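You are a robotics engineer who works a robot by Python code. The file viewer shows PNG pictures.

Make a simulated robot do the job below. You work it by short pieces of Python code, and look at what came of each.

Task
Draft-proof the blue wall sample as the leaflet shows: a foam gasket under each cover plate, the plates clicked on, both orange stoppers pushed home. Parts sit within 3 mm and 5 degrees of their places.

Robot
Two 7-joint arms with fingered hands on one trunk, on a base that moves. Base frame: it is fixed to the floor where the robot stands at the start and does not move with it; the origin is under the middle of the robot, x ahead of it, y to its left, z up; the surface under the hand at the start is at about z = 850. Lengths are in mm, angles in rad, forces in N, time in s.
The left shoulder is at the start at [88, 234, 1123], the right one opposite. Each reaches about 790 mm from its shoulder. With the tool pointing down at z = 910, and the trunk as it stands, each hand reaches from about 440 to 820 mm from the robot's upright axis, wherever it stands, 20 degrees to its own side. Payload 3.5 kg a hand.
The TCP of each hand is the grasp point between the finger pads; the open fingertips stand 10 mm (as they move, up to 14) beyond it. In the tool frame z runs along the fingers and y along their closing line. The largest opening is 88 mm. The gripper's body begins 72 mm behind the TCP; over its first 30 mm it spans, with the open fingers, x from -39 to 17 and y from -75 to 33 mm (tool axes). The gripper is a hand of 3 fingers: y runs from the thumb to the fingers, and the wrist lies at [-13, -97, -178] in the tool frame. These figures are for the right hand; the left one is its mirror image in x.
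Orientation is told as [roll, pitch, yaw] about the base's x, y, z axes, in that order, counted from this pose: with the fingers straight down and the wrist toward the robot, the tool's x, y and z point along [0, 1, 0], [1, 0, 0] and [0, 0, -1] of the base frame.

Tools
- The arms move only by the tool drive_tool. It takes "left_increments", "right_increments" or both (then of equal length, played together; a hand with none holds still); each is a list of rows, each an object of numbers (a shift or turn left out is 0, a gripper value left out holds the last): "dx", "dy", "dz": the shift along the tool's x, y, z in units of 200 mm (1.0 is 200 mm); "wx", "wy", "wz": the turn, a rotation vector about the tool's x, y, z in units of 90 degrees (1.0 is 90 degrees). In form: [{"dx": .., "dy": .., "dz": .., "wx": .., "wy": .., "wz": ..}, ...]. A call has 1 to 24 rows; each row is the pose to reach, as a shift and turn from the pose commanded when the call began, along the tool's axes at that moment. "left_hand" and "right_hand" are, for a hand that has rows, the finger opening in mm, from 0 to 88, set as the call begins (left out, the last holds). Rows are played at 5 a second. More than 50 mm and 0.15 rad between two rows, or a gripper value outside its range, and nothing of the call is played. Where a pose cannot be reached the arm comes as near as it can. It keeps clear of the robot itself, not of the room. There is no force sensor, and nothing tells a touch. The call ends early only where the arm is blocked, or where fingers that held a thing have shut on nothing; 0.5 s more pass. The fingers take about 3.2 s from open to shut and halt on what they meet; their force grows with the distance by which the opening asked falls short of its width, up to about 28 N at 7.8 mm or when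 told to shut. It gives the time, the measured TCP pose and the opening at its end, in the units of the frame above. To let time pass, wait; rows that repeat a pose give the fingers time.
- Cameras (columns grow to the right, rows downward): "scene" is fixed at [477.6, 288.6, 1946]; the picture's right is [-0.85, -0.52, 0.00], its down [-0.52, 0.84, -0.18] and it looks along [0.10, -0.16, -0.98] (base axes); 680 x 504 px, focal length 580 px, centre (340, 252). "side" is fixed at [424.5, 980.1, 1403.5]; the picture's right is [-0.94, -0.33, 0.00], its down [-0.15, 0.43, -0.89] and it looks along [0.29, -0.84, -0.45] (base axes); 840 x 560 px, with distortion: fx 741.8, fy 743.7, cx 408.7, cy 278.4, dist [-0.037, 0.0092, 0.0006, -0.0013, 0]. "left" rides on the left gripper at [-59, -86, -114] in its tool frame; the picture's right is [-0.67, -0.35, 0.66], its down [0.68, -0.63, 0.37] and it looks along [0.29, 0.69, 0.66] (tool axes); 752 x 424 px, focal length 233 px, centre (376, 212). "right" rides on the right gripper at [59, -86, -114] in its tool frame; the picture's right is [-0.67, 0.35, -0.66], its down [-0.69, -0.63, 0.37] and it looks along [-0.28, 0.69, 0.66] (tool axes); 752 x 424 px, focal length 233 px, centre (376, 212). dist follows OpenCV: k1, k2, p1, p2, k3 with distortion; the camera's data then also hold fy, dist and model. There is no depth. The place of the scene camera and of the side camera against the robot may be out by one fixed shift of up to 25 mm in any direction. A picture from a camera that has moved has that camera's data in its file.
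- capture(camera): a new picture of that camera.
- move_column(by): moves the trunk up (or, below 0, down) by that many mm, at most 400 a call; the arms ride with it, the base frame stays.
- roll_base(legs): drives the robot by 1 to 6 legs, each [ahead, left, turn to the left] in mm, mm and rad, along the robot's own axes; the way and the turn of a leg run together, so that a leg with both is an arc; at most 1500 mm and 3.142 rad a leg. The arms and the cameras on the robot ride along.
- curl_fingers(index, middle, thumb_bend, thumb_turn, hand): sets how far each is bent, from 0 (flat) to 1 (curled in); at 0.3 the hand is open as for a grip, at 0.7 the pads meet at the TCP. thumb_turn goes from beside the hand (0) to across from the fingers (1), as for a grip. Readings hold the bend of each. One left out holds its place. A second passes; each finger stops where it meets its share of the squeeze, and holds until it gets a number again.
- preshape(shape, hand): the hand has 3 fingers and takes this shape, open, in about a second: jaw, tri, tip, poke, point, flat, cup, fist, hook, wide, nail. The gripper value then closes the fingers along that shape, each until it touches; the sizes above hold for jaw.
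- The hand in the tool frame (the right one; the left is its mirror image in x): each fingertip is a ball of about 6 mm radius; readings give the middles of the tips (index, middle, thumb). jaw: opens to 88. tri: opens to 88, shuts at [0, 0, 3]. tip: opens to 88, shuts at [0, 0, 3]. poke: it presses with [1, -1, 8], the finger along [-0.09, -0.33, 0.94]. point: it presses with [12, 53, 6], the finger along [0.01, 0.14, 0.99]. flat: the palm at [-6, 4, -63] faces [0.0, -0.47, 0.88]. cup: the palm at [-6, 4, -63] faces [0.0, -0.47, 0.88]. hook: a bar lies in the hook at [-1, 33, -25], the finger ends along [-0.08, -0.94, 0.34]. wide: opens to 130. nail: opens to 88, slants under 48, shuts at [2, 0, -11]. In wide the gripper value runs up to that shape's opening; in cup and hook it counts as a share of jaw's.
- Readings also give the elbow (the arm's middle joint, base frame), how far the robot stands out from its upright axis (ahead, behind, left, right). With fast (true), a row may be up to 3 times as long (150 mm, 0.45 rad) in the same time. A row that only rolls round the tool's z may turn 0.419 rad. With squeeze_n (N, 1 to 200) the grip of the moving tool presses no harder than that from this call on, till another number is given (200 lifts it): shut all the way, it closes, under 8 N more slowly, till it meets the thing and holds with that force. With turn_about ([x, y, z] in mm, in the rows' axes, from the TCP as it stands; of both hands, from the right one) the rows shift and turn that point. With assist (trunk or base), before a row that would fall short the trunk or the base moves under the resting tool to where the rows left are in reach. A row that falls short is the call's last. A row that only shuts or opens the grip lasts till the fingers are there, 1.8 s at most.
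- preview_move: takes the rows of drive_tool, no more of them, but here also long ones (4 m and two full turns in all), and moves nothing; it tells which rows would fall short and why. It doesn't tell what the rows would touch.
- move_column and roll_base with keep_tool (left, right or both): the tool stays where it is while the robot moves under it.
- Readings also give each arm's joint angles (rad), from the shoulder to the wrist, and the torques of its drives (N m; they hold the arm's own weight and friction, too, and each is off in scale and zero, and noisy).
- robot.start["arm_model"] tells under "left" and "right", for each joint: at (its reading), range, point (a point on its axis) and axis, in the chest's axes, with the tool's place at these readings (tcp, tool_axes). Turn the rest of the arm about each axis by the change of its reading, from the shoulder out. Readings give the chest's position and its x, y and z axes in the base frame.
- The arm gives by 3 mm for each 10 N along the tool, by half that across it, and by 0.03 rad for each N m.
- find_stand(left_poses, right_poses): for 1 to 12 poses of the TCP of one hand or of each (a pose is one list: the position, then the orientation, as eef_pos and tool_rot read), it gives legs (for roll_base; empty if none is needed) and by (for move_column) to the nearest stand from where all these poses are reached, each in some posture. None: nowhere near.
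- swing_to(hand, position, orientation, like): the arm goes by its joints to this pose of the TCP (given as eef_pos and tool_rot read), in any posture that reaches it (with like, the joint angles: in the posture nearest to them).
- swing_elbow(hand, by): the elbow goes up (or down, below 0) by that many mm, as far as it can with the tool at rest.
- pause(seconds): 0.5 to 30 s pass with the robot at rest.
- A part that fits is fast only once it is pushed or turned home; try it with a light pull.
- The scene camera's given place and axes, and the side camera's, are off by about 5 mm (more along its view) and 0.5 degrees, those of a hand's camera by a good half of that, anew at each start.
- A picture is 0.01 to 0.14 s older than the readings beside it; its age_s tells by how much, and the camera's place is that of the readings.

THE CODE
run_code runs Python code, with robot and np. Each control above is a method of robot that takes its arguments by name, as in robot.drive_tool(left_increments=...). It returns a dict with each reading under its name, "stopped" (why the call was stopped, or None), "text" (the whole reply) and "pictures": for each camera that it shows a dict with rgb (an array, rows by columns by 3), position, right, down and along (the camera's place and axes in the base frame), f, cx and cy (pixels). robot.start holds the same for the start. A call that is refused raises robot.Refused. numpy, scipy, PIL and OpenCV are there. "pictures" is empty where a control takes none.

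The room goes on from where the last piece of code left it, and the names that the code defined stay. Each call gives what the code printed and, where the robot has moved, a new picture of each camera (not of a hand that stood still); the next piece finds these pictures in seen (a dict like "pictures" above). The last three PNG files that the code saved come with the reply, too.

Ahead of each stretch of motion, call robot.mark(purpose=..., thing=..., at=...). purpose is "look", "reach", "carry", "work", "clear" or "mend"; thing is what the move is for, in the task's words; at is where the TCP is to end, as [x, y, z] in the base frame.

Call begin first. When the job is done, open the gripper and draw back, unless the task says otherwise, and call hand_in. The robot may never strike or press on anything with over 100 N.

Request:
begin()

```text
The code runs in /workdir/runs/start0.
t: 0.0
left_eef_pos: [549.2, 188.1, 1132.0]
left_tool_rot: [0.0, 0.003, 0.001]
left_gripper_width: 87.6
left_shape: jaw
left_bend: [0.3, 0.3, 0.3, 0.97]
left_fingertips: [[-5.6, 48.6, 1.3], [8.5, 49.8, 2.9], [0.6, -50.2, 1.0]]
left_joint angles: [1.71, 1.162, -0.859, 1.812, 1.986, -2.025, 1.663]
left_joint torques: [11.93, 3.82, 5.86, -0.95, -0.24, 0.05, 0.11]
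left_elbow: [311.7, 424.1, 1190.4]
right_eef_pos: [422.7, -198.7, 1148.0]
right_tool_rot: [0.0, 0.001, 0.002]
right_gripper_width: 87.6
right_shape: jaw
right_bend: [0.3, 0.3, 0.3, 0.97]
right_fingertips: [[5.3, 48.5, 2.2], [-10.1, 49.7, 3.7], [0.3, -49.5, 0.8]]
right_joint angles: [1.962, 1.494, -1.014, 2.239, -2.154, 1.951, -2.546]
right_joint torques: [8.44, 0.7, 4.76, -2.67, -0.21, -0.28, 0.02]
right_elbow: [228.9, -473.4, 1248.2]
trunk travel left (down, up): [-191.0, 264.0]
robot x, y, heading: [-1.5, 2.0, 0.0]
stands out: [612.0, 230.0, 495.0, 533.0]
chest position: [29.2, -0.7, 1111.5]
chest axes: [[0.9825, 0.0, -0.1864], [0.0, 1.0, 0.0001], [0.1864, -0.0001, 0.9825]]
at 0 s; pictures: scene, right, left, side
```

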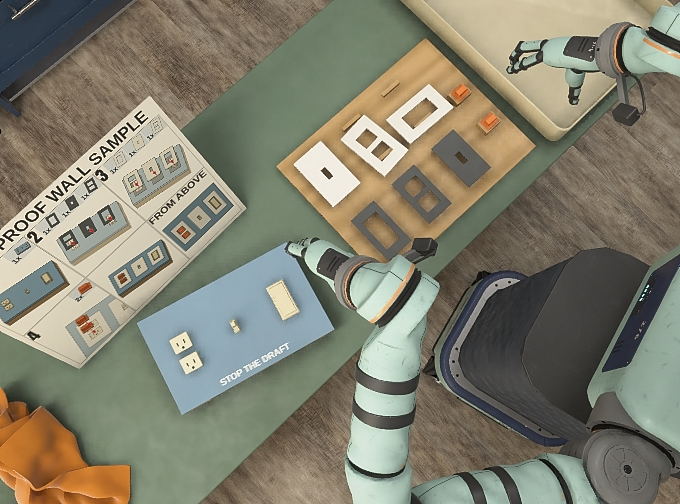

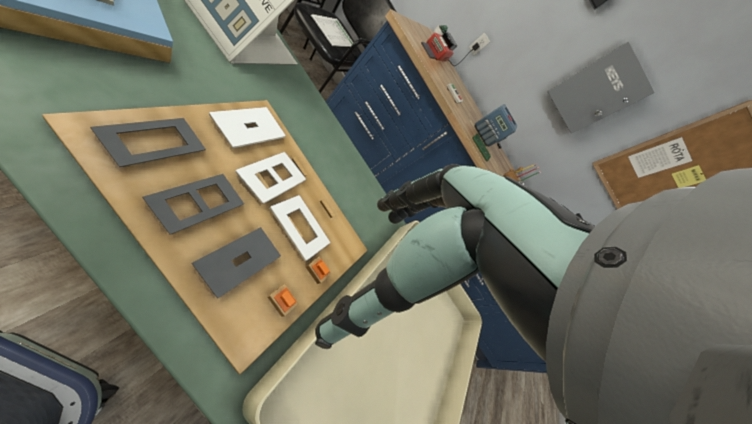

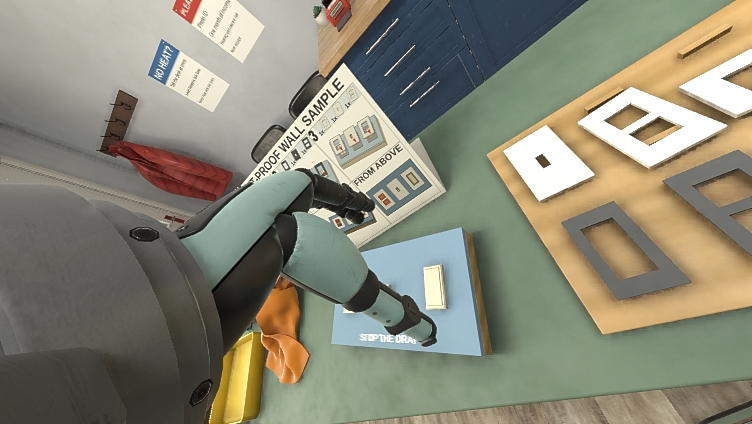

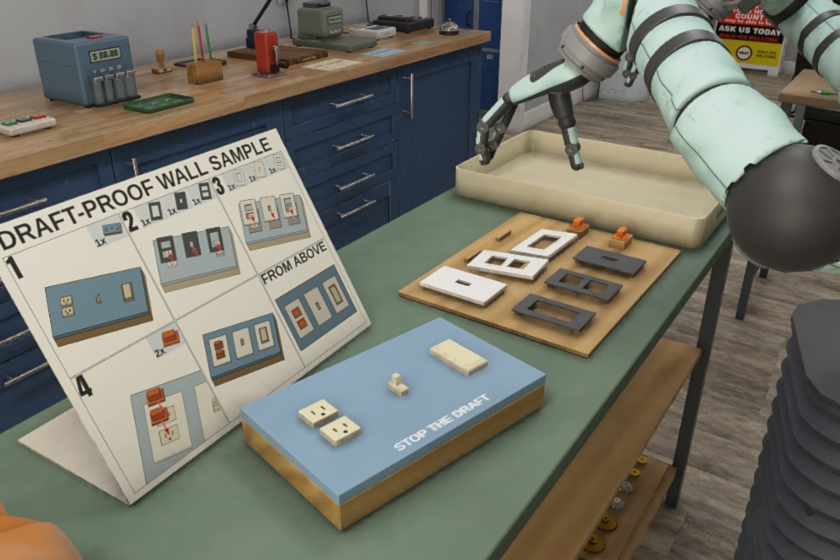

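```python
import cv2, json
from PIL import Image
S=robot.start
print(S.keys())
P0=S['pictures']
for k,v in P0.items():
    print(k,{a:(b if a!='rgb' else b.shape) for a,b in v.items()})
print(json.dumps(S['arm_model'],indent=0,default=str)[:3500])
def crop(p,box,s,name):
    im=p['rgb'] if isinstance(p,dict) else p
    x0,y0,x1,y1=box
    c=cv2.resize(np.ascontiguousarray(im[y0:y1,x0:x1]),None,fx=s,fy=s,interpolation=cv2.INTER_CUBIC)
    Image.fromarray(c).save(name)
crop(P0['side'],(0,120,380,510),3,'a.png')
crop(P0['side'],(390,200,700,370),4,'b.png')
crop(P0['scene'],(270,30,545,270),4,'c.png')
```

```text
dict_keys(['stopped', 'text', 't', 'left_eef_pos', 'left_tool_rot', 'left_gripper_width', 'left_shape', 'left_bend', 'left_fingertips', 'left_joint angles', 'left_joint torques', 'left_elbow', 'right_eef_pos', 'right_tool_rot', 'right_gripper_width', 'right_shape', 'right_bend', 'right_fingertips', 'right_joint angles', 'right_joint torques', 'right_elbow', 'trunk travel left (down, up)', 'robot x, y, heading', 'stands out', 'chest position', 'chest axes', 'pictures', 'arm_model'])
scene {'position': array([ 477.6,  288.6, 1946. ]), 'right': array([-0.8515, -0.5244,  0.    ]), 'down': array([-0.5155,  0.8371, -0.1832]), 'along': array([ 0.0961, -0.156 , -0.9831]), 'f': 580.4, 'cx': 340.0, 'cy': 252.0, 'age_s': 0.058, 'rgb': (504, 680, 3)}
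right {'position': array([ 336.6, -142.2, 1262.8]), 'right': array([ 0.3497, -0.6706,  0.6541]), 'down': array([-0.6297, -0.6852, -0.3658]), 'along': array([ 0.6936, -0.2841, -0.662 ]), 'f': 232.6, 'cx': 376.0, 'cy': 212.0, 'age_s': 0.043, 'rgb': (424, 752, 3)}
left {'position': array([ 462.9,  130.5, 1247.1]), 'right': array([-0.3482, -0.6695, -0.6562]), 'down': array([-0.6306,  0.6852, -0.3644]), 'along': array([ 0.6936,  0.2869, -0.6608]), 'f': 232.6, 'cx': 376.0, 'cy': 212.0, 'age_s': 0.047, 'rgb': (424, 752, 3)}
side {'position': array([ 424.5,  980.1, 1403.5]), 'right': array([-0.9448, -0.3276,  0.    ]), 'down': array([-0.1475,  0.4254, -0.8929]), 'along': array([ 0.2925, -0.8436, -0.4503]), 'f': 741.8, 'cx': 408.7, 'cy': 278.4, 'fy': 743.7, 'dist': array([-0.037 ,  0.0092,  0.0006, -0.0013,  0.    ]), 'model': 'radial', 'age_s': 0.082, 'rgb': (560, 840, 3)}
{
"left": {
"at": [
1.71042,
1.16256,
-0.85923,
1.81148,
1.98671,
-2.02493,
1.664
],
"range": [
[
-1.15192,
2.96706
],
[
-0.40143,
2.56563
],
[
-2.56563,
2.56563
],
[
0.03491,
2.51327
],
[
-2.86234,
2.86234
],
[
-2.86234,
2.86234
],
[
-3.00197,
3.00197
]
],
"point": [
[
36.1,
173.2,
0.7
],
[
55.7,
233.9,
22.4
],
[
113.8,
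297.0,
50.7
],
[
263.1,
424.5,
132.6
],
[
312.8,
363.3,
187.2
],
[
373.0,
201.5,
276.6
],
[
413.8,
201.5,
239.7
]
],
"axis": [
[
0.001,
-0.9554,
-0.2954
],
[
-0.1424,
-0.2925,
0.9456
],
[
-0.6431,
-0.6989,
-0.313
],
[
0.5992,
-0.2047,
-0.774
],
[
-0.3098,
0.8322,
-0.4598
],
[
-0.9494,
0.0797,
-0.304
],
[
-0.7416,
0.0,
0.6708
]
],
"slides": [
false,
false,
false,
false,
false,
false,
false
],
"tcp": [
501.7,
188.8,
120.2
],
"tool_axes": [
[
-0.0007,
1.0,
-0.0007
],
[
0.9821,
0.0009,
0.1886
],
[
0.1886,
-0.0006,
-0.9821
]
]
},
"right": {
"at": [
1.96123,
1.49365,
-1.01439,
2.23943,
-2.15391,
1.95041,
-2.54696
],
"range": [
[
-1.15192,
2.96706
],
[
-0.40143,
2.56563
],
[
-2.56563,
2.56563
],
[
0.03491,
2.51327
],
[
-2.86234,
2.86234
],
[
-2.86234,
2.86234
],
[
-3.00197,
3.00197
]
],
"point": [
[
36.0,
-172.9,
0.7
],
[
54.4,
-232.1,
27.0
],
[
85.0,
-308.6,
64.1
],
[
171.7,
-471.7,
169.6
],
[
207.4,
-395.2,
215.1
],
[
246.9,
-212.0,
266.9
],
[
287.7,
-212.0,
229.9
]
],
"axis": [
[
-0.001,
-0.9553,
0.2956
],
[
0.3836,
-0.2734,
-0.8821
],
[
0.3392,
-0.8467,
0.41
],
[
-0.7794,
-0.0089,
0.6265
],
[
0.2031,
0.9423,
0.2661
],
[
0.0448,
0.7174,
-0.6952
],
[
0.7412,
0.0004,
-0.6713
]
],
"slides": [
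false,
false,
false,
false,
false,
false,
false
],
"tcp": [
375.5,
-199.2,
110.4
],
"tool_axes": [
[
-0.0004,
1.0,
0.0002
],
[
0.9822,
0.0003,
0.1879
],
[
0.1879,
0.0003,
-0.9822
]
]
}
}
at 0 s; pictures: a.png, b.png, c.png
```

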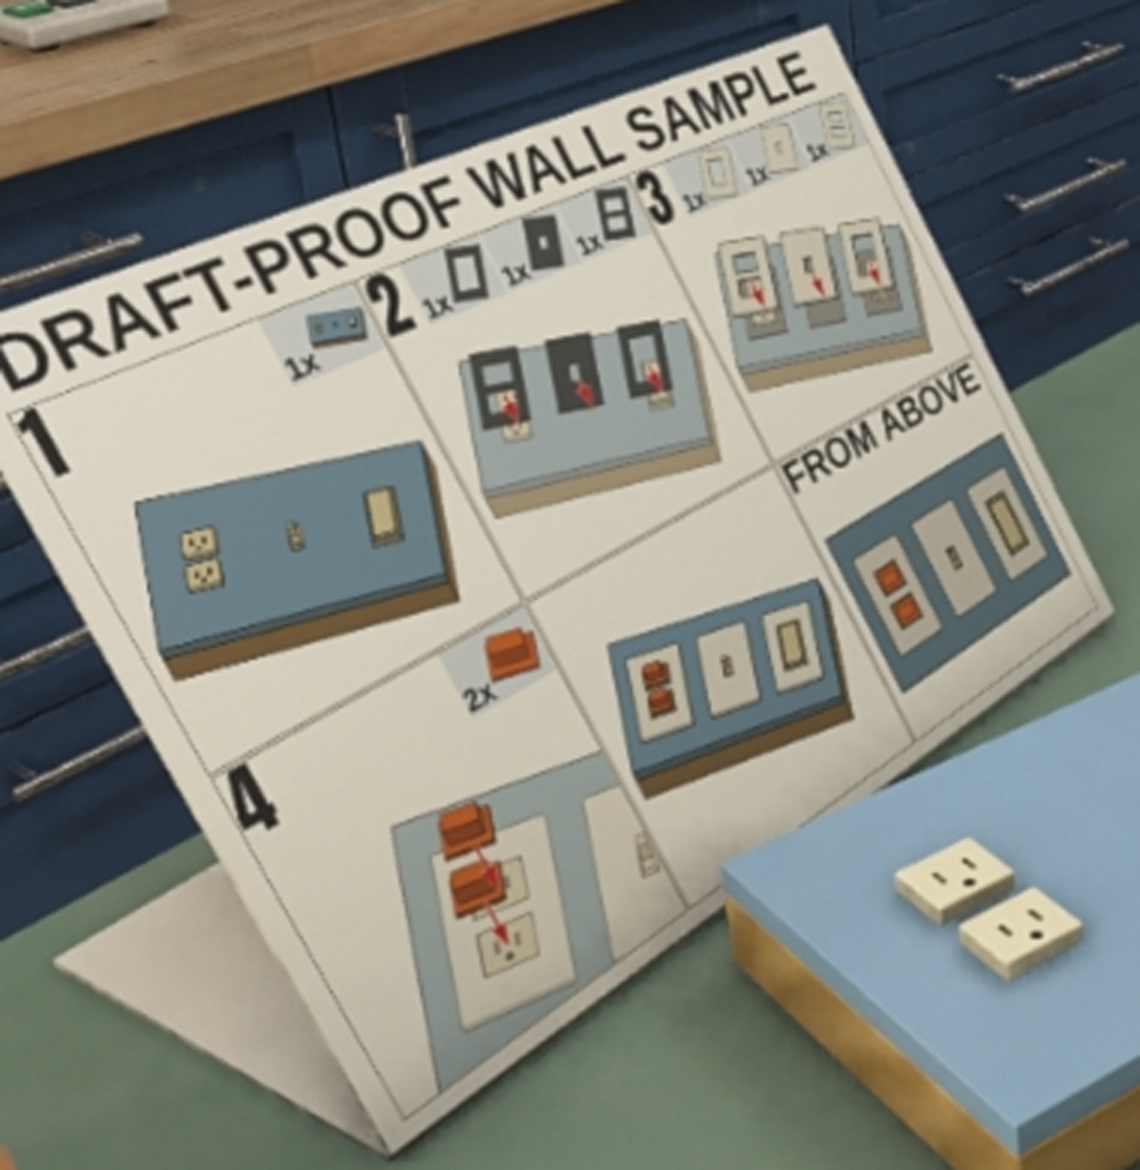

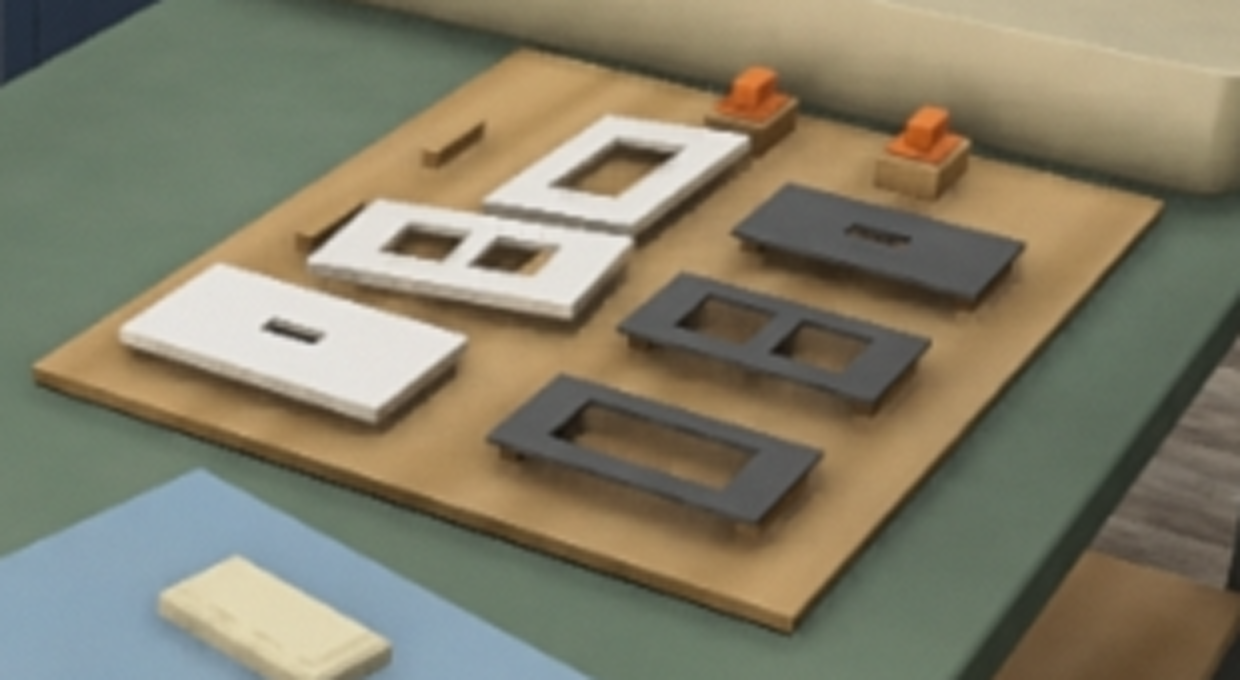

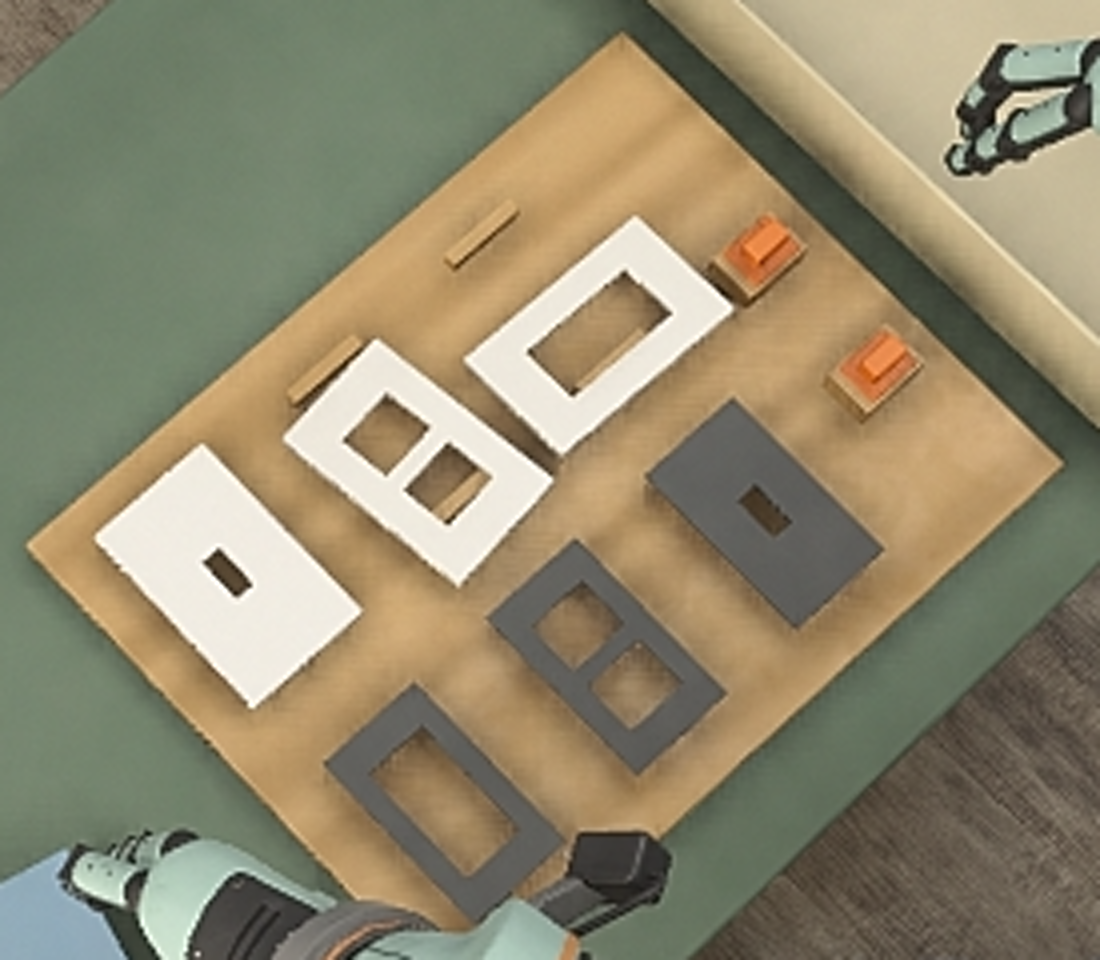

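```python
crop(P0['right'],(30,80,380,380),4,'a.png')
crop(P0['left'],(470,0,752,340),4,'b.png')
crop(P0['scene'],(125,230,345,425),5,'c.png')
```

```text
at 0 s; pictures: a.png, b.png, c.png
```

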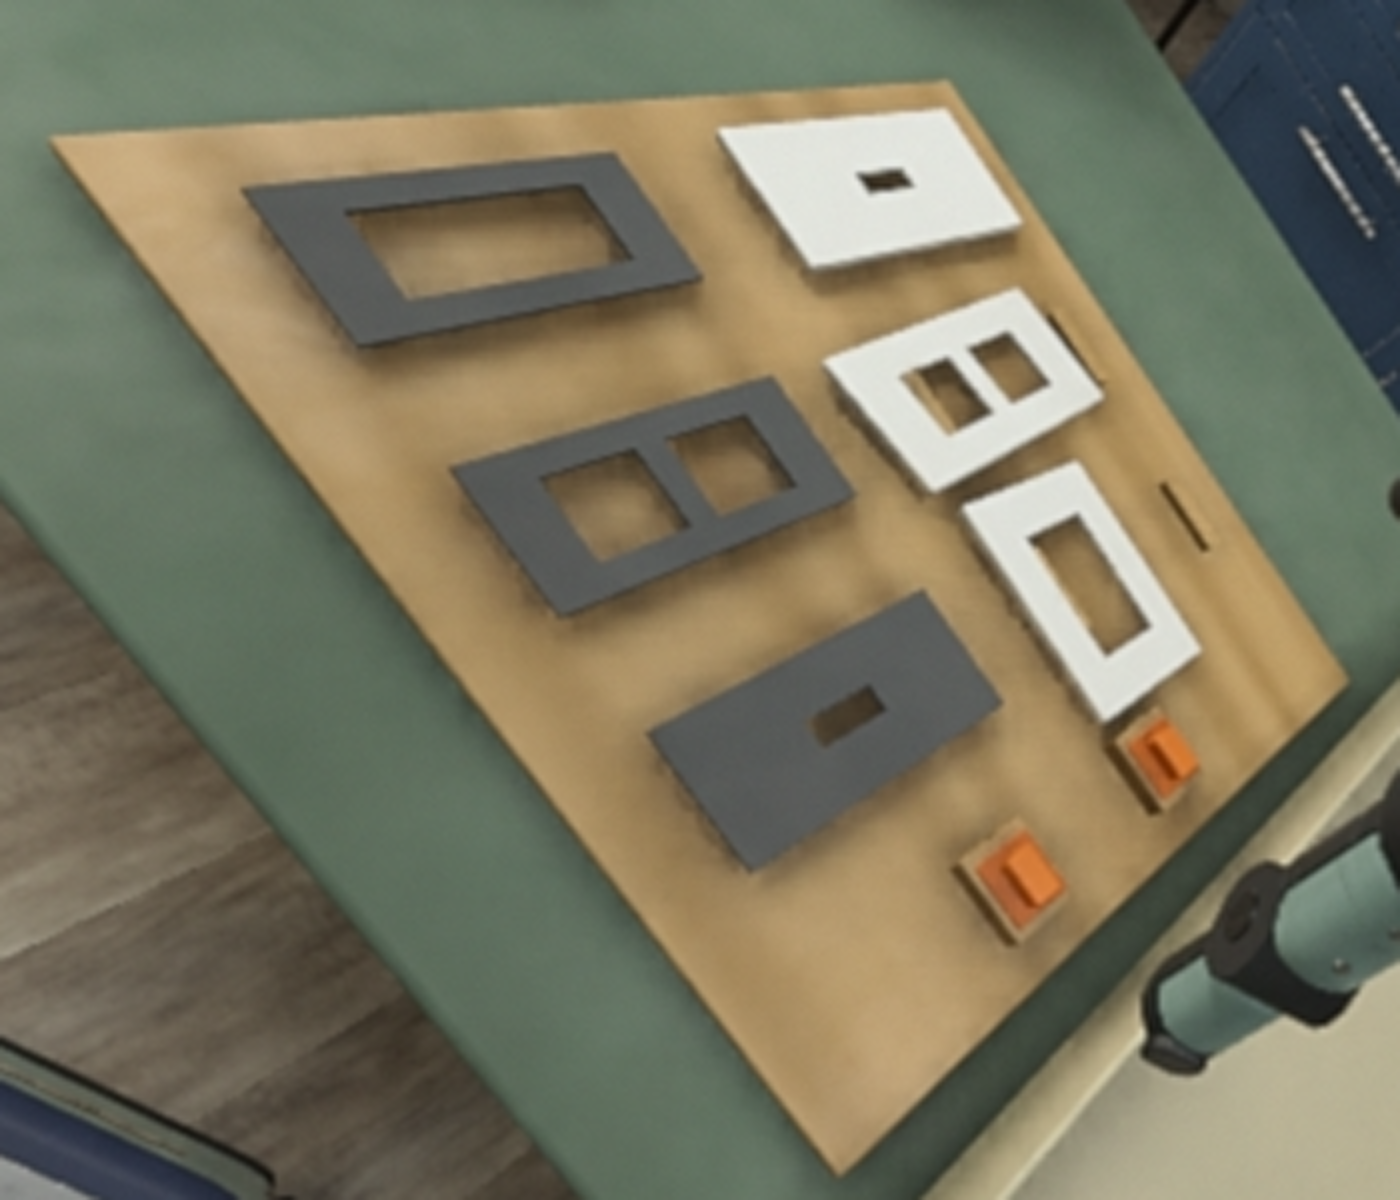

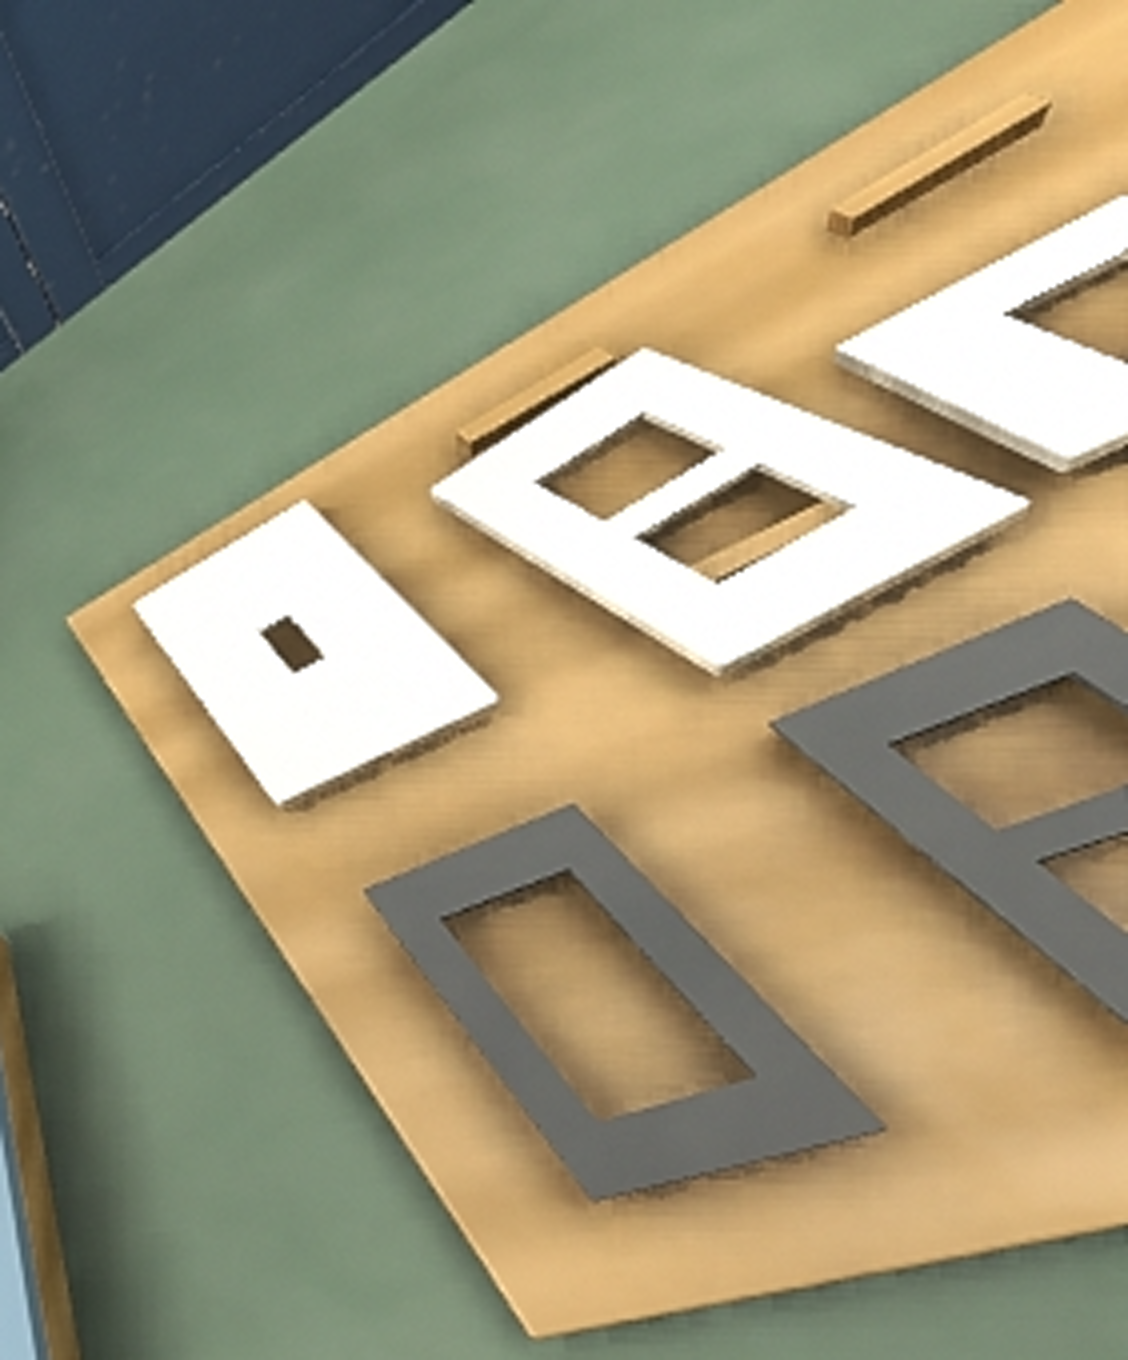

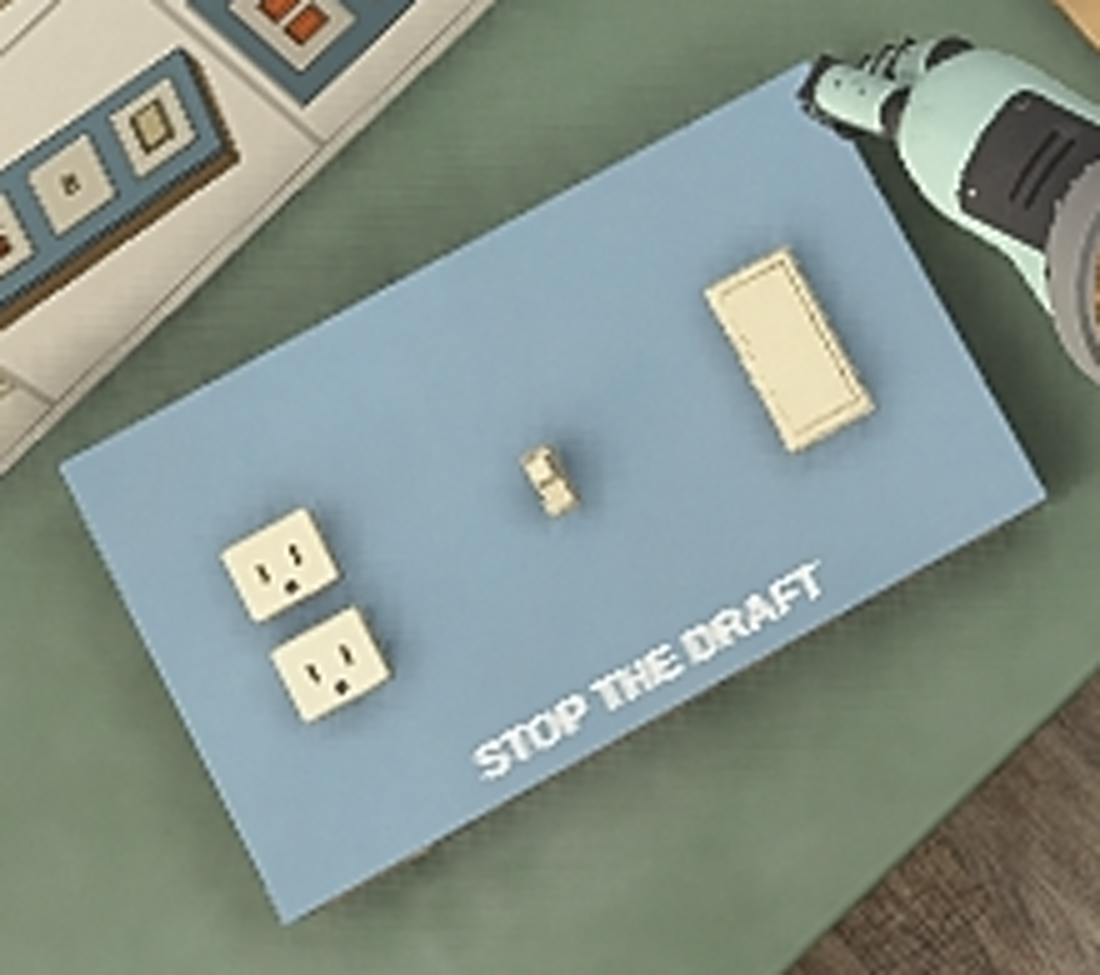

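```python
crop(P0['side'],(230,305,560,540),4,'a.png')
crop(P0['left'],(320,215,510,365),6,'b.png')
crop(P0['scene'],(0,90,255,375),4,'c.png')
```

```text
at 0 s; pictures: a.png, b.png, c.png
```

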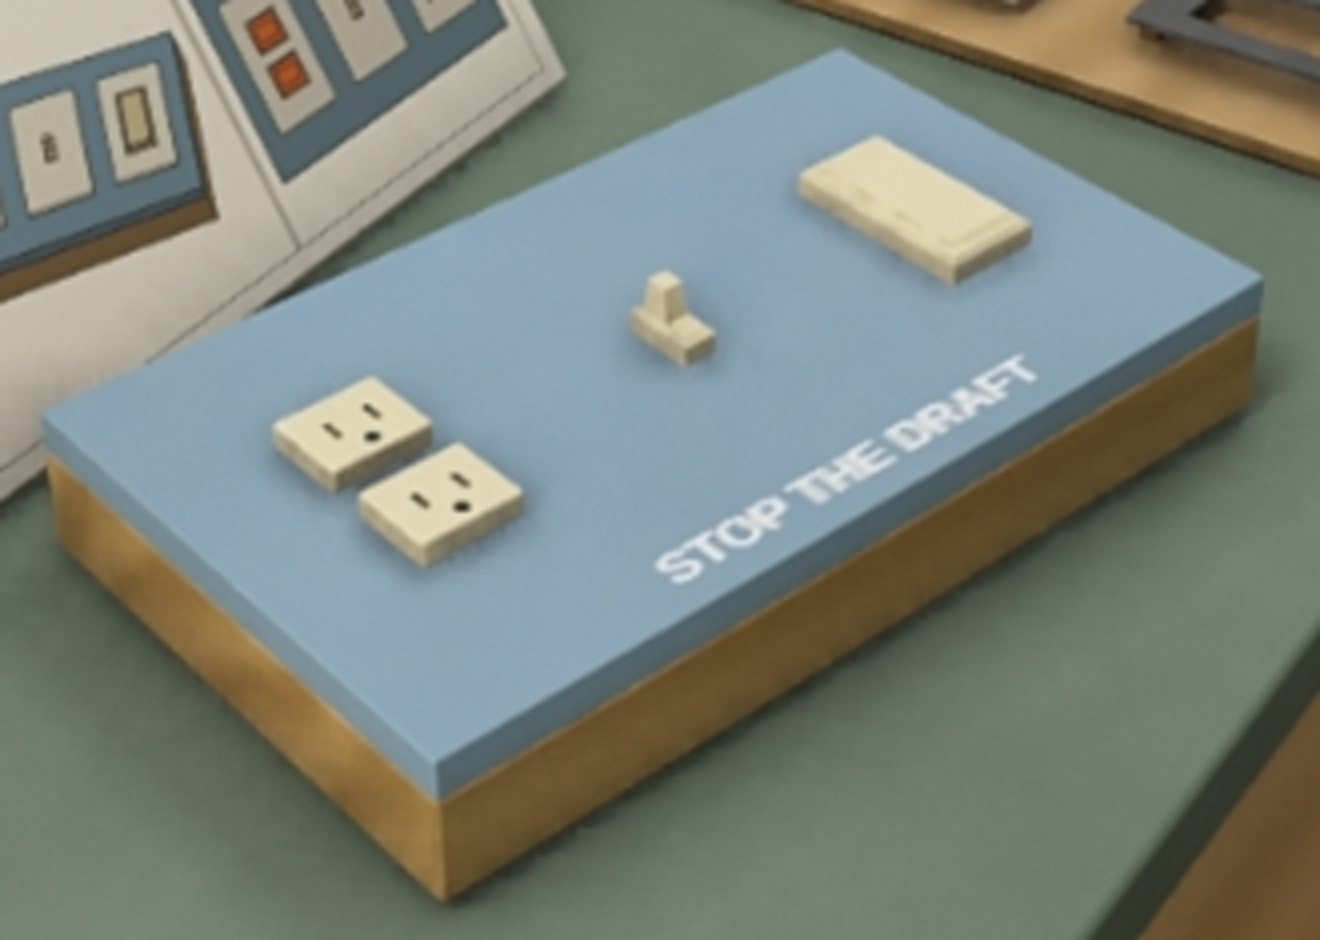

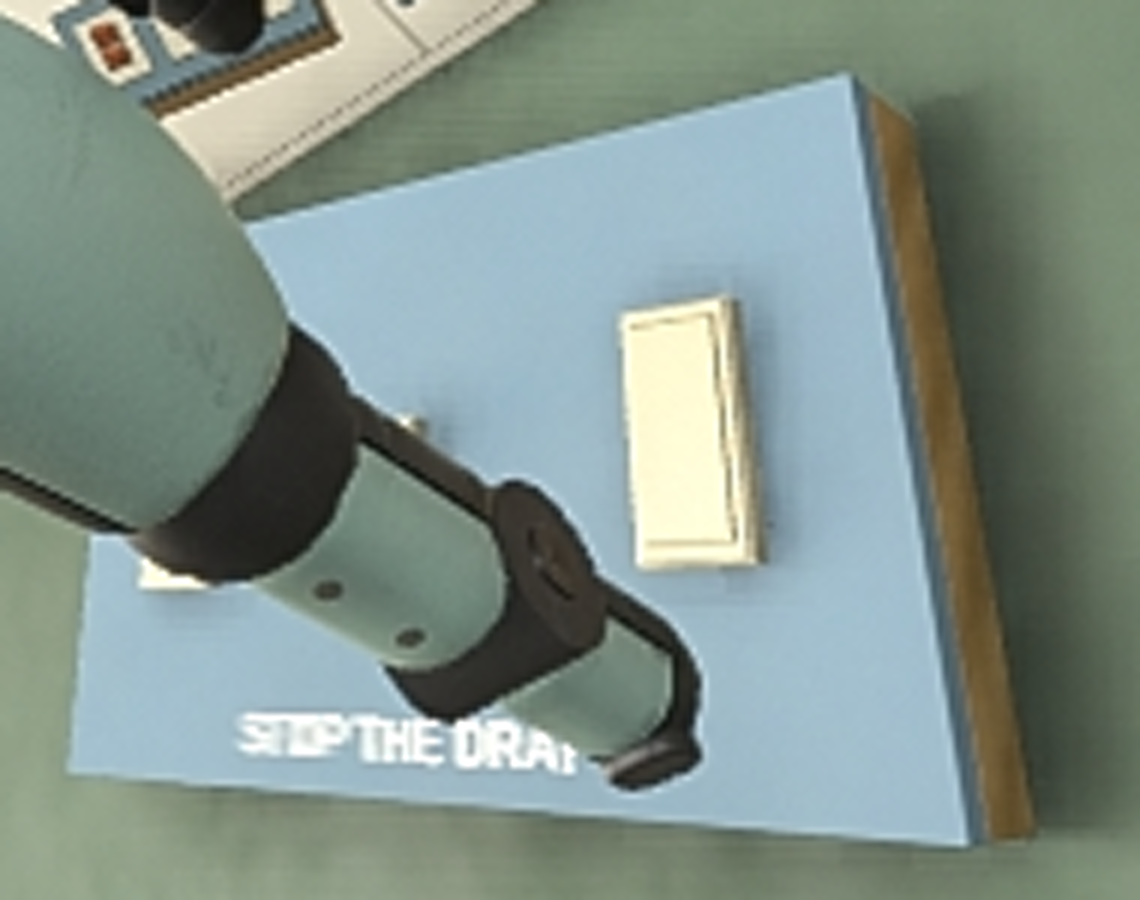

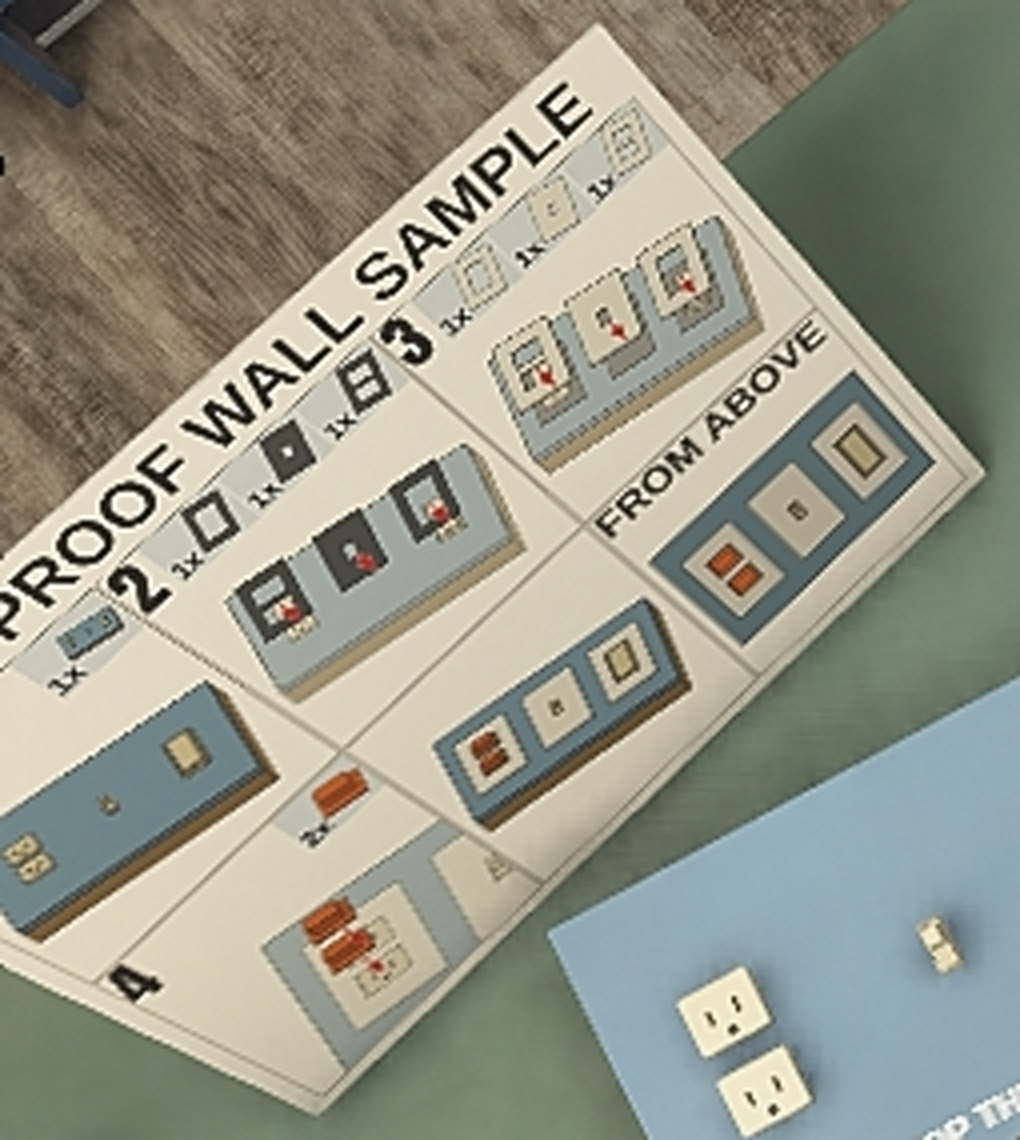

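```python
from scipy.optimize import least_squares
from scipy.spatial.transform import Rotation as Rot
np.set_printoptions(precision=2,suppress=True,linewidth=160)
def cam(p,corr=None):
    R=np.array([p['right'],p['down'],p['along']],float)
    u,s,vt=np.linalg.svd(R);R=u@vt
    c=dict(R=R,t=np.array(p['position'],float),f=p['f'],fy=p.get('fy',p['f']),cx=p['cx'],cy=p['cy'],dist=p.get('dist'),rgb=p['rgb'])
    if corr is not None: c=corrd(c,corr)
    return c
def corrd(c,corr):
    c=dict(c); R=c['R']
    c['t']=c['t']+R.T@corr[:3]
    c['R']=Rot.from_rotvec(np.radians(corr[3:6])).as_matrix()@R
    return c
def proj(c,X):
    X=np.asarray(X,float); q=(X-c['t'])@c['R'].T
    x=q[...,0]/q[...,2];y=q[...,1]/q[...,2]
    if c['dist'] is not None:
        k1,k2,p1,p2,k3=c['dist'];r2=x*x+y*y;g=1+k1*r2+k2*r2*r2+k3*r2**3
        x,y=x*g+2*p1*x*y+p2*(r2+2*x*x),y*g+p1*(r2+2*y*y)+2*p2*x*y
    return np.stack([c['f']*x+c['cx'],c['fy']*y+c['cy']],-1)
def ray(c,uv):
    x=(uv[0]-c['cx'])/c['f'];y=(uv[1]-c['cy'])/c['fy']
    if c['dist'] is not None:
        x,y=cv2.undistortPoints(np.array([[[x,y]]],float),np.eye(3),np.array(c['dist']))[0,0]
    d=c['R'].T@np.array([x,y,1]);return d/np.linalg.norm(d)
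def onz(c,uv,z):
    d=ray(c,uv);return c['t']+d*(z-c['t'][2])/d[2]
obs=[]
def add(cn,o,s,d):
    for k,v in d.items():
        for kk,uv in v.items(): obs.append((cn,k+'_'+kk,np.array(o)+np.array(uv)/s))
def Q(a,b,c,d): return {k:v for k,v in zip(['FL','FR','NR','NL'],[a,b,c,d]) if v is not None}
add('scene',(270,30),4,dict(B=Q((27,545),(623,32),(1063,463),None),PT=Q((95,540),(203,444),(362,610),(252,708)),PD=Q((283,438),(376,340),(553,481),(458,585)),PR=Q((464,360),(636,215),(735,308),(558,456)),GT=Q((646,475),(733,398),(884,549),(796,629)),GD=Q((487,619),(577,540),(727,692),(638,774)),GR=Q((325,765),(415,683),None,None)))
add('side',(390,200),4,dict(B=Q((34,368),(522,47),(1164,202),(792,618)),PT=Q((121,331),(219,264),(467,338),(376,410)),PD=Q((307,260),(377,199),(634,238),(573,305)),PR=Q((485,202),(607,115),(750,137),(635,222)),GT=Q((733,232),(790,183),(1026,243),(976,297)),GD=Q((617,327),(682,273),(932,341),(873,401)),GR=Q((486,437),(561,375),(824,453),(757,519))))
add('right',(30,80),4,dict(B=Q((948,80),(1349,682),(840,1175),(50,137)),PT=Q((947,109),(1022,223),(812,268),(718,130)),PD=Q((1018,288),(1103,397),(932,491),(824,361)),PR=Q((1077,461),(1200,650),(1101,721),(963,508)),GR=Q((614,152),(703,277),(360,346),(242,188)),GD=Q((772,375),(855,493),(560,614),(450,468)),GT=Q((923,590),(1003,703),(751,872),(648,734))))
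add('left',(470,0),4,dict(B=Q((67,620),None,None,(533,1336)),PT=Q((133,605),(304,500),(498,698),(281,804)),PD=Q((432,490),(645,348),(1029,502),(717,670)),PR=Q((836,348),None,None,(1066,459)),GR=Q((364,889),(574,803),(886,1129),(595,1201)),GD=Q((770,724),(1073,598),None,None)))
add('scene',(125,230),5,dict(W=Q((60,467),None,(1046,494),(285,924)),R=Q((704,290),(786,248),(875,408),(793,452)),O1=Q((220,553),(305,507),(342,577),(258,623)),O2=Q((270,652),(355,605),(393,676),(308,722))))
add('side',(230,305),4,dict(W=Q((42,415),(840,47),(1263,277),(437,765)),R=Q((798,175),(876,135),(1032,225),(955,266)),O1=Q((273,423),(372,376),(432,420),(334,470)),O2=Q((360,495),(461,444),(524,492),(424,545))))
add('left',(320,215),6,dict(W=Q(None,(850,73),(970,846),(69,771)),R=Q((619,314),(727,295),(756,563),(637,568))))
C0={k:cam(v) for k,v in P0.items()}
names=sorted(set(o[1] for o in obs)); cn=['scene','side','left','right']
X0=np.array([np.mean([onz(C0[o[0]],o[2],870) for o in obs if o[1]==n],0) for n in names])
def res(x):
    cs={k:corrd(C0[k],x[6*i:6*i+6]) for i,k in enumerate(cn)}
    sh=x[24:27]
    for k in ['scene','side']: cs[k]['t']=cs[k]['t']+sh
    X=x[27:].reshape(-1,3)
    r=[(proj(cs[o[0]],X[names.index(o[1])])-o[2])/0.4 for o in obs]
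    pr=np.r_[x[0:3]/[4,4,7],x[3:6]/.4,x[6:9]/[4,4,7],x[9:12]/.4,x[12:15]/2,x[15:18]/.25,x[18:21]/2,x[21:24]/.25,sh/14]
    return np.r_[np.concatenate(r),pr]
s=least_squares(res,np.r_[np.zeros(27),X0.ravel()])
print(s.cost,len(obs));print(s.x[:24].reshape(4,6),s.x[24:27])
X=dict(zip(names,s.x[27:].reshape(-1,3)))
for g in ['B','PT','PD','PR','GT','GD','GR','W','R','O1','O2']:
    q=np.array([X[g+'_'+k] for k in ['FL','FR','NR','NL']])
    a=(q[0]+q[1]-q[2]-q[3])/2;b=(q[0]+q[3]-q[1]-q[2])/2
    print(g,q.mean(0),'len %.1f wid %.1f yaw %.1f %.1f'%(np.linalg.norm(a),np.linalg.norm(b),np.degrees(np.arctan2(a[1],a[0])),np.degrees(np.arctan2(-b[0],b[1]))),q[:,2])
ba0=s.x.copy()
```

```text
42.58212875792702 137
[[ 0.52 -1.   -1.19  0.08 -0.11 -0.37]
 [ 0.22  2.38 -1.75  0.02  0.22 -0.4 ]
 [-0.38 -0.33 -2.07  0.16 -0.1  -0.05]
 [-0.8  -0.6   1.68  0.06 -0.09  0.1 ]] [ -8.38   4.53 -15.89]
B [ 559.36 -108.78  853.71] len 310.8 wid 403.1 yaw -16.3 -16.1 [854.64 853.65 852.29 854.27]
PT [671.12   6.03 866.79] len 113.3 wid 69.7 yaw -16.2 -16.0 [866.79 867.32 866.51 866.52]
PD [623.26 -90.9  865.54] len 113.7 wid 69.5 yaw -10.8 -10.4 [862.27 861.64 869.17 869.08]
PR [ 580.35 -193.03  864.9 ] len 70.0 wid 114.5 yaw -18.0 -17.3 [861.11 860.94 867.95 869.6 ]
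GT [ 466.85 -155.19  865.4 ] len 103.7 wid 58.2 yaw -16.2 -16.4 [865.54 866.09 865.43 864.56]
GD [496.47 -53.08 866.23] len 103.6 wid 58.7 yaw -16.2 -16.4 [866.21 866.75 866.1  865.87]
GR [525.93  48.15 866.48] len 104.1 wid 58.7 yaw -16.2 -16.1 [866.61 866.2  865.89 867.21]
W [656.74 338.24 894.68] len 180.1 wid 301.1 yaw -29.5 -29.5 [895.01 894.96 894.25 894.52]
R [609.53 255.53 902.24] len 66.2 wid 32.9 yaw -29.3 -29.8 [902.19 902.86 901.78 902.13]
O1 [720.89 411.82 904.49] len 27.8 wid 32.4 yaw -28.7 -29.1 [904.67 903.99 904.5  904.79]
O2 [686.66 430.9  903.48] len 27.5 wid 32.6 yaw -29.0 -29.3 [903.69 903.17 903.35 903.71]
at 0 s; pictures: none, as the robot has not moved
```

```python
CORR={k:ba0[6*i:6*i+6].copy() for i,k in enumerate(cn)}
for k in ['scene','side']: CORR[k][:3]+=C0[k]['R']@ba0[24:27]
C1={k:cam(P0[k],CORR[k]) for k in cn}
a=np.radians(-16.2);U=np.array([np.cos(a),np.sin(a),0]);V=np.array([-np.sin(a),np.cos(a),0])
def uv(p): return np.array([p@U,p@V,p[2]])
for px in [(200,503),(345,366),(445,268),(545,170),(620,97)]: print('edge',uv(onz(C1['scene'],px,850)))
for px in [(423,371),(437,362),(492,272),(440,390),(560,447)]: print('base',[uv(onz(C1['scene'],px,z)) for z in (100,300)],onz(C1['scene'],px,200))
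for px in [(530,335),(585,250),(470,370)]: print('trunk',[onz(C1['scene'],px,z) for z in (400,800)])
for px in [(79,368),(246,207)]: print('leaflet',uv(onz(C1['scene'],px,850)),onz(C1['scene'],px,850))
def tri(l):
    A=np.zeros((3,3));b=np.zeros(3)
    for c,p in l:
        d=ray(c,p);M=np.eye(3)-np.outer(d,d);A+=M;b+=M@c['t']
    return np.linalg.solve(A,b)
print('leaflet top',tri([(C1['scene'],(149.5,95.5)),(C1['side'],(276,128.5))]))
S1=tri([(C1['scene'],(270+765/4,30+238/4)),(C1['side'],(390+755/4,200+75/4)),(C1['right'],(30+1175/4,80+748/4))])
S2=tri([(C1['scene'],(270+886/4,30+351/4)),(C1['side'],(390+928/4,200+115/4)),(C1['right'],(30+1035/4,80+871/4))])
print(S1,uv(S1),S2,uv(S2))
print('toggle top',tri([(C1['scene'],(125+540/5,230+464/5)),(C1['side'],(230+665/4,305+277/4))]))
r=np.radians
poses=[[526,48,868,0,0,r(74)],[467,-155,868,0,0,r(74)],[671,6,868,0,0,r(74)],[580,-193,868,0,0,r(-18)],[609,255,900,0,0,r(60.5)],[704,421,900,0,0,r(60.5)],[704,421,960,0,0,r(60.5)]]
print(robot.find_stand(right_poses=poses))
p2=[[*S1[:2],880,0,0,r(-16)],[*S2[:2],880,0,0,r(-16)],[721,412,915,0,0,r(-29.5)],[687,431,915,0,0,r(-29.5)]]
print(robot.find_stand(right_poses=poses+p2))
print(robot.find_stand(right_poses=p2))
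print(robot.find_stand(left_poses=p2))
crop(P0['side'],(460,10,660,180),6,'a.png')
crop(P0['right'],(255,240,345,325),12,'b.png')
crop(P0['side'],(560,208,645,258),14,'c.png')
```

```text
edge [352.15 759.47 850.  ]
edge [353.6  412.32 850.  ]
edge [359.45 150.58 850.  ]
edge [ 365.69 -128.01  850.  ]
edge [ 369.91 -348.23  850.  ]
base [array([168.62, 245.5 , 100.  ]), array([190.5 , 263.63, 300.  ])] [243.45 194.36 200.  ]
base [array([158.92, 194.5 , 100.  ]), array([181.86, 218.2 , 300.  ])] [221.19 150.62 200.  ]
base [array([ 242.21, -131.77,  100.  ]), array([256.06, -72.44, 300.  ])] [ 210.76 -167.56  200.  ]
base [array([ 92.12, 246.8 , 100.  ]), array([122.36, 264.79, 300.  ])] [174.34 215.72 200.  ]
base [array([-273.22,   97.01,  100.  ]), array([-203.08,  131.35,  300.  ])] [-196.84  176.09  200.  ]
trunk [array([ 76.09, -19.57, 400.  ]), array([178.76,  61.86, 800.  ])]
trunk [array([  55.57, -296.58,  400.  ]), array([ 163.6, -142.8,  800. ])]
trunk [array([166.84, 140.4 , 400.  ]), array([245.81, 180.05, 800.  ])]
leaflet [679.61 772.7  850.  ] [868.2  552.41 850.  ]
leaflet [702.92 349.31 850.  ] [772.47 139.33 850.  ]
leaflet top [ 915.89  106.39 1114.5 ]
[ 534.08 -267.74  884.91] [ 587.57 -108.11  884.91] [ 456.88 -246.73  884.68] [ 507.58 -109.47  884.68]
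toggle top [660.33 334.96 914.45]
{'stopped': None, 'text': 'legs: [[150.0, 300.0, 0.0]]\nby: -100.0', 'legs': [[150.0, 300.0, 0.0]], 'by': -100.0, 'pictures': {}}
{'stopped': None, 'text': 'legs: [[150.0, 375.0, 0.0]]\nby: -100.0', 'legs': [[150.0, 375.0, 0.0]], 'by': -100.0, 'pictures': {}}
{'stopped': None, 'text': 'legs: [[150.0, 375.0, 0.0]]\nby: -100.0', 'legs': [[150.0, 375.0, 0.0]], 'by': -100.0, 'pictures': {}}
{'stopped': None, 'text': 'legs: [[150.0, 0.0, 0.0], [0.0, 0.0, -0.262]]\nby: 0.0', 'legs': [[150.0, 0.0, 0.0], [0.0, 0.0, -0.262]], 'by': 0.0, 'pictures': {}}
at 0 s; pictures: scene, side, a.png, b.png, c.png
```

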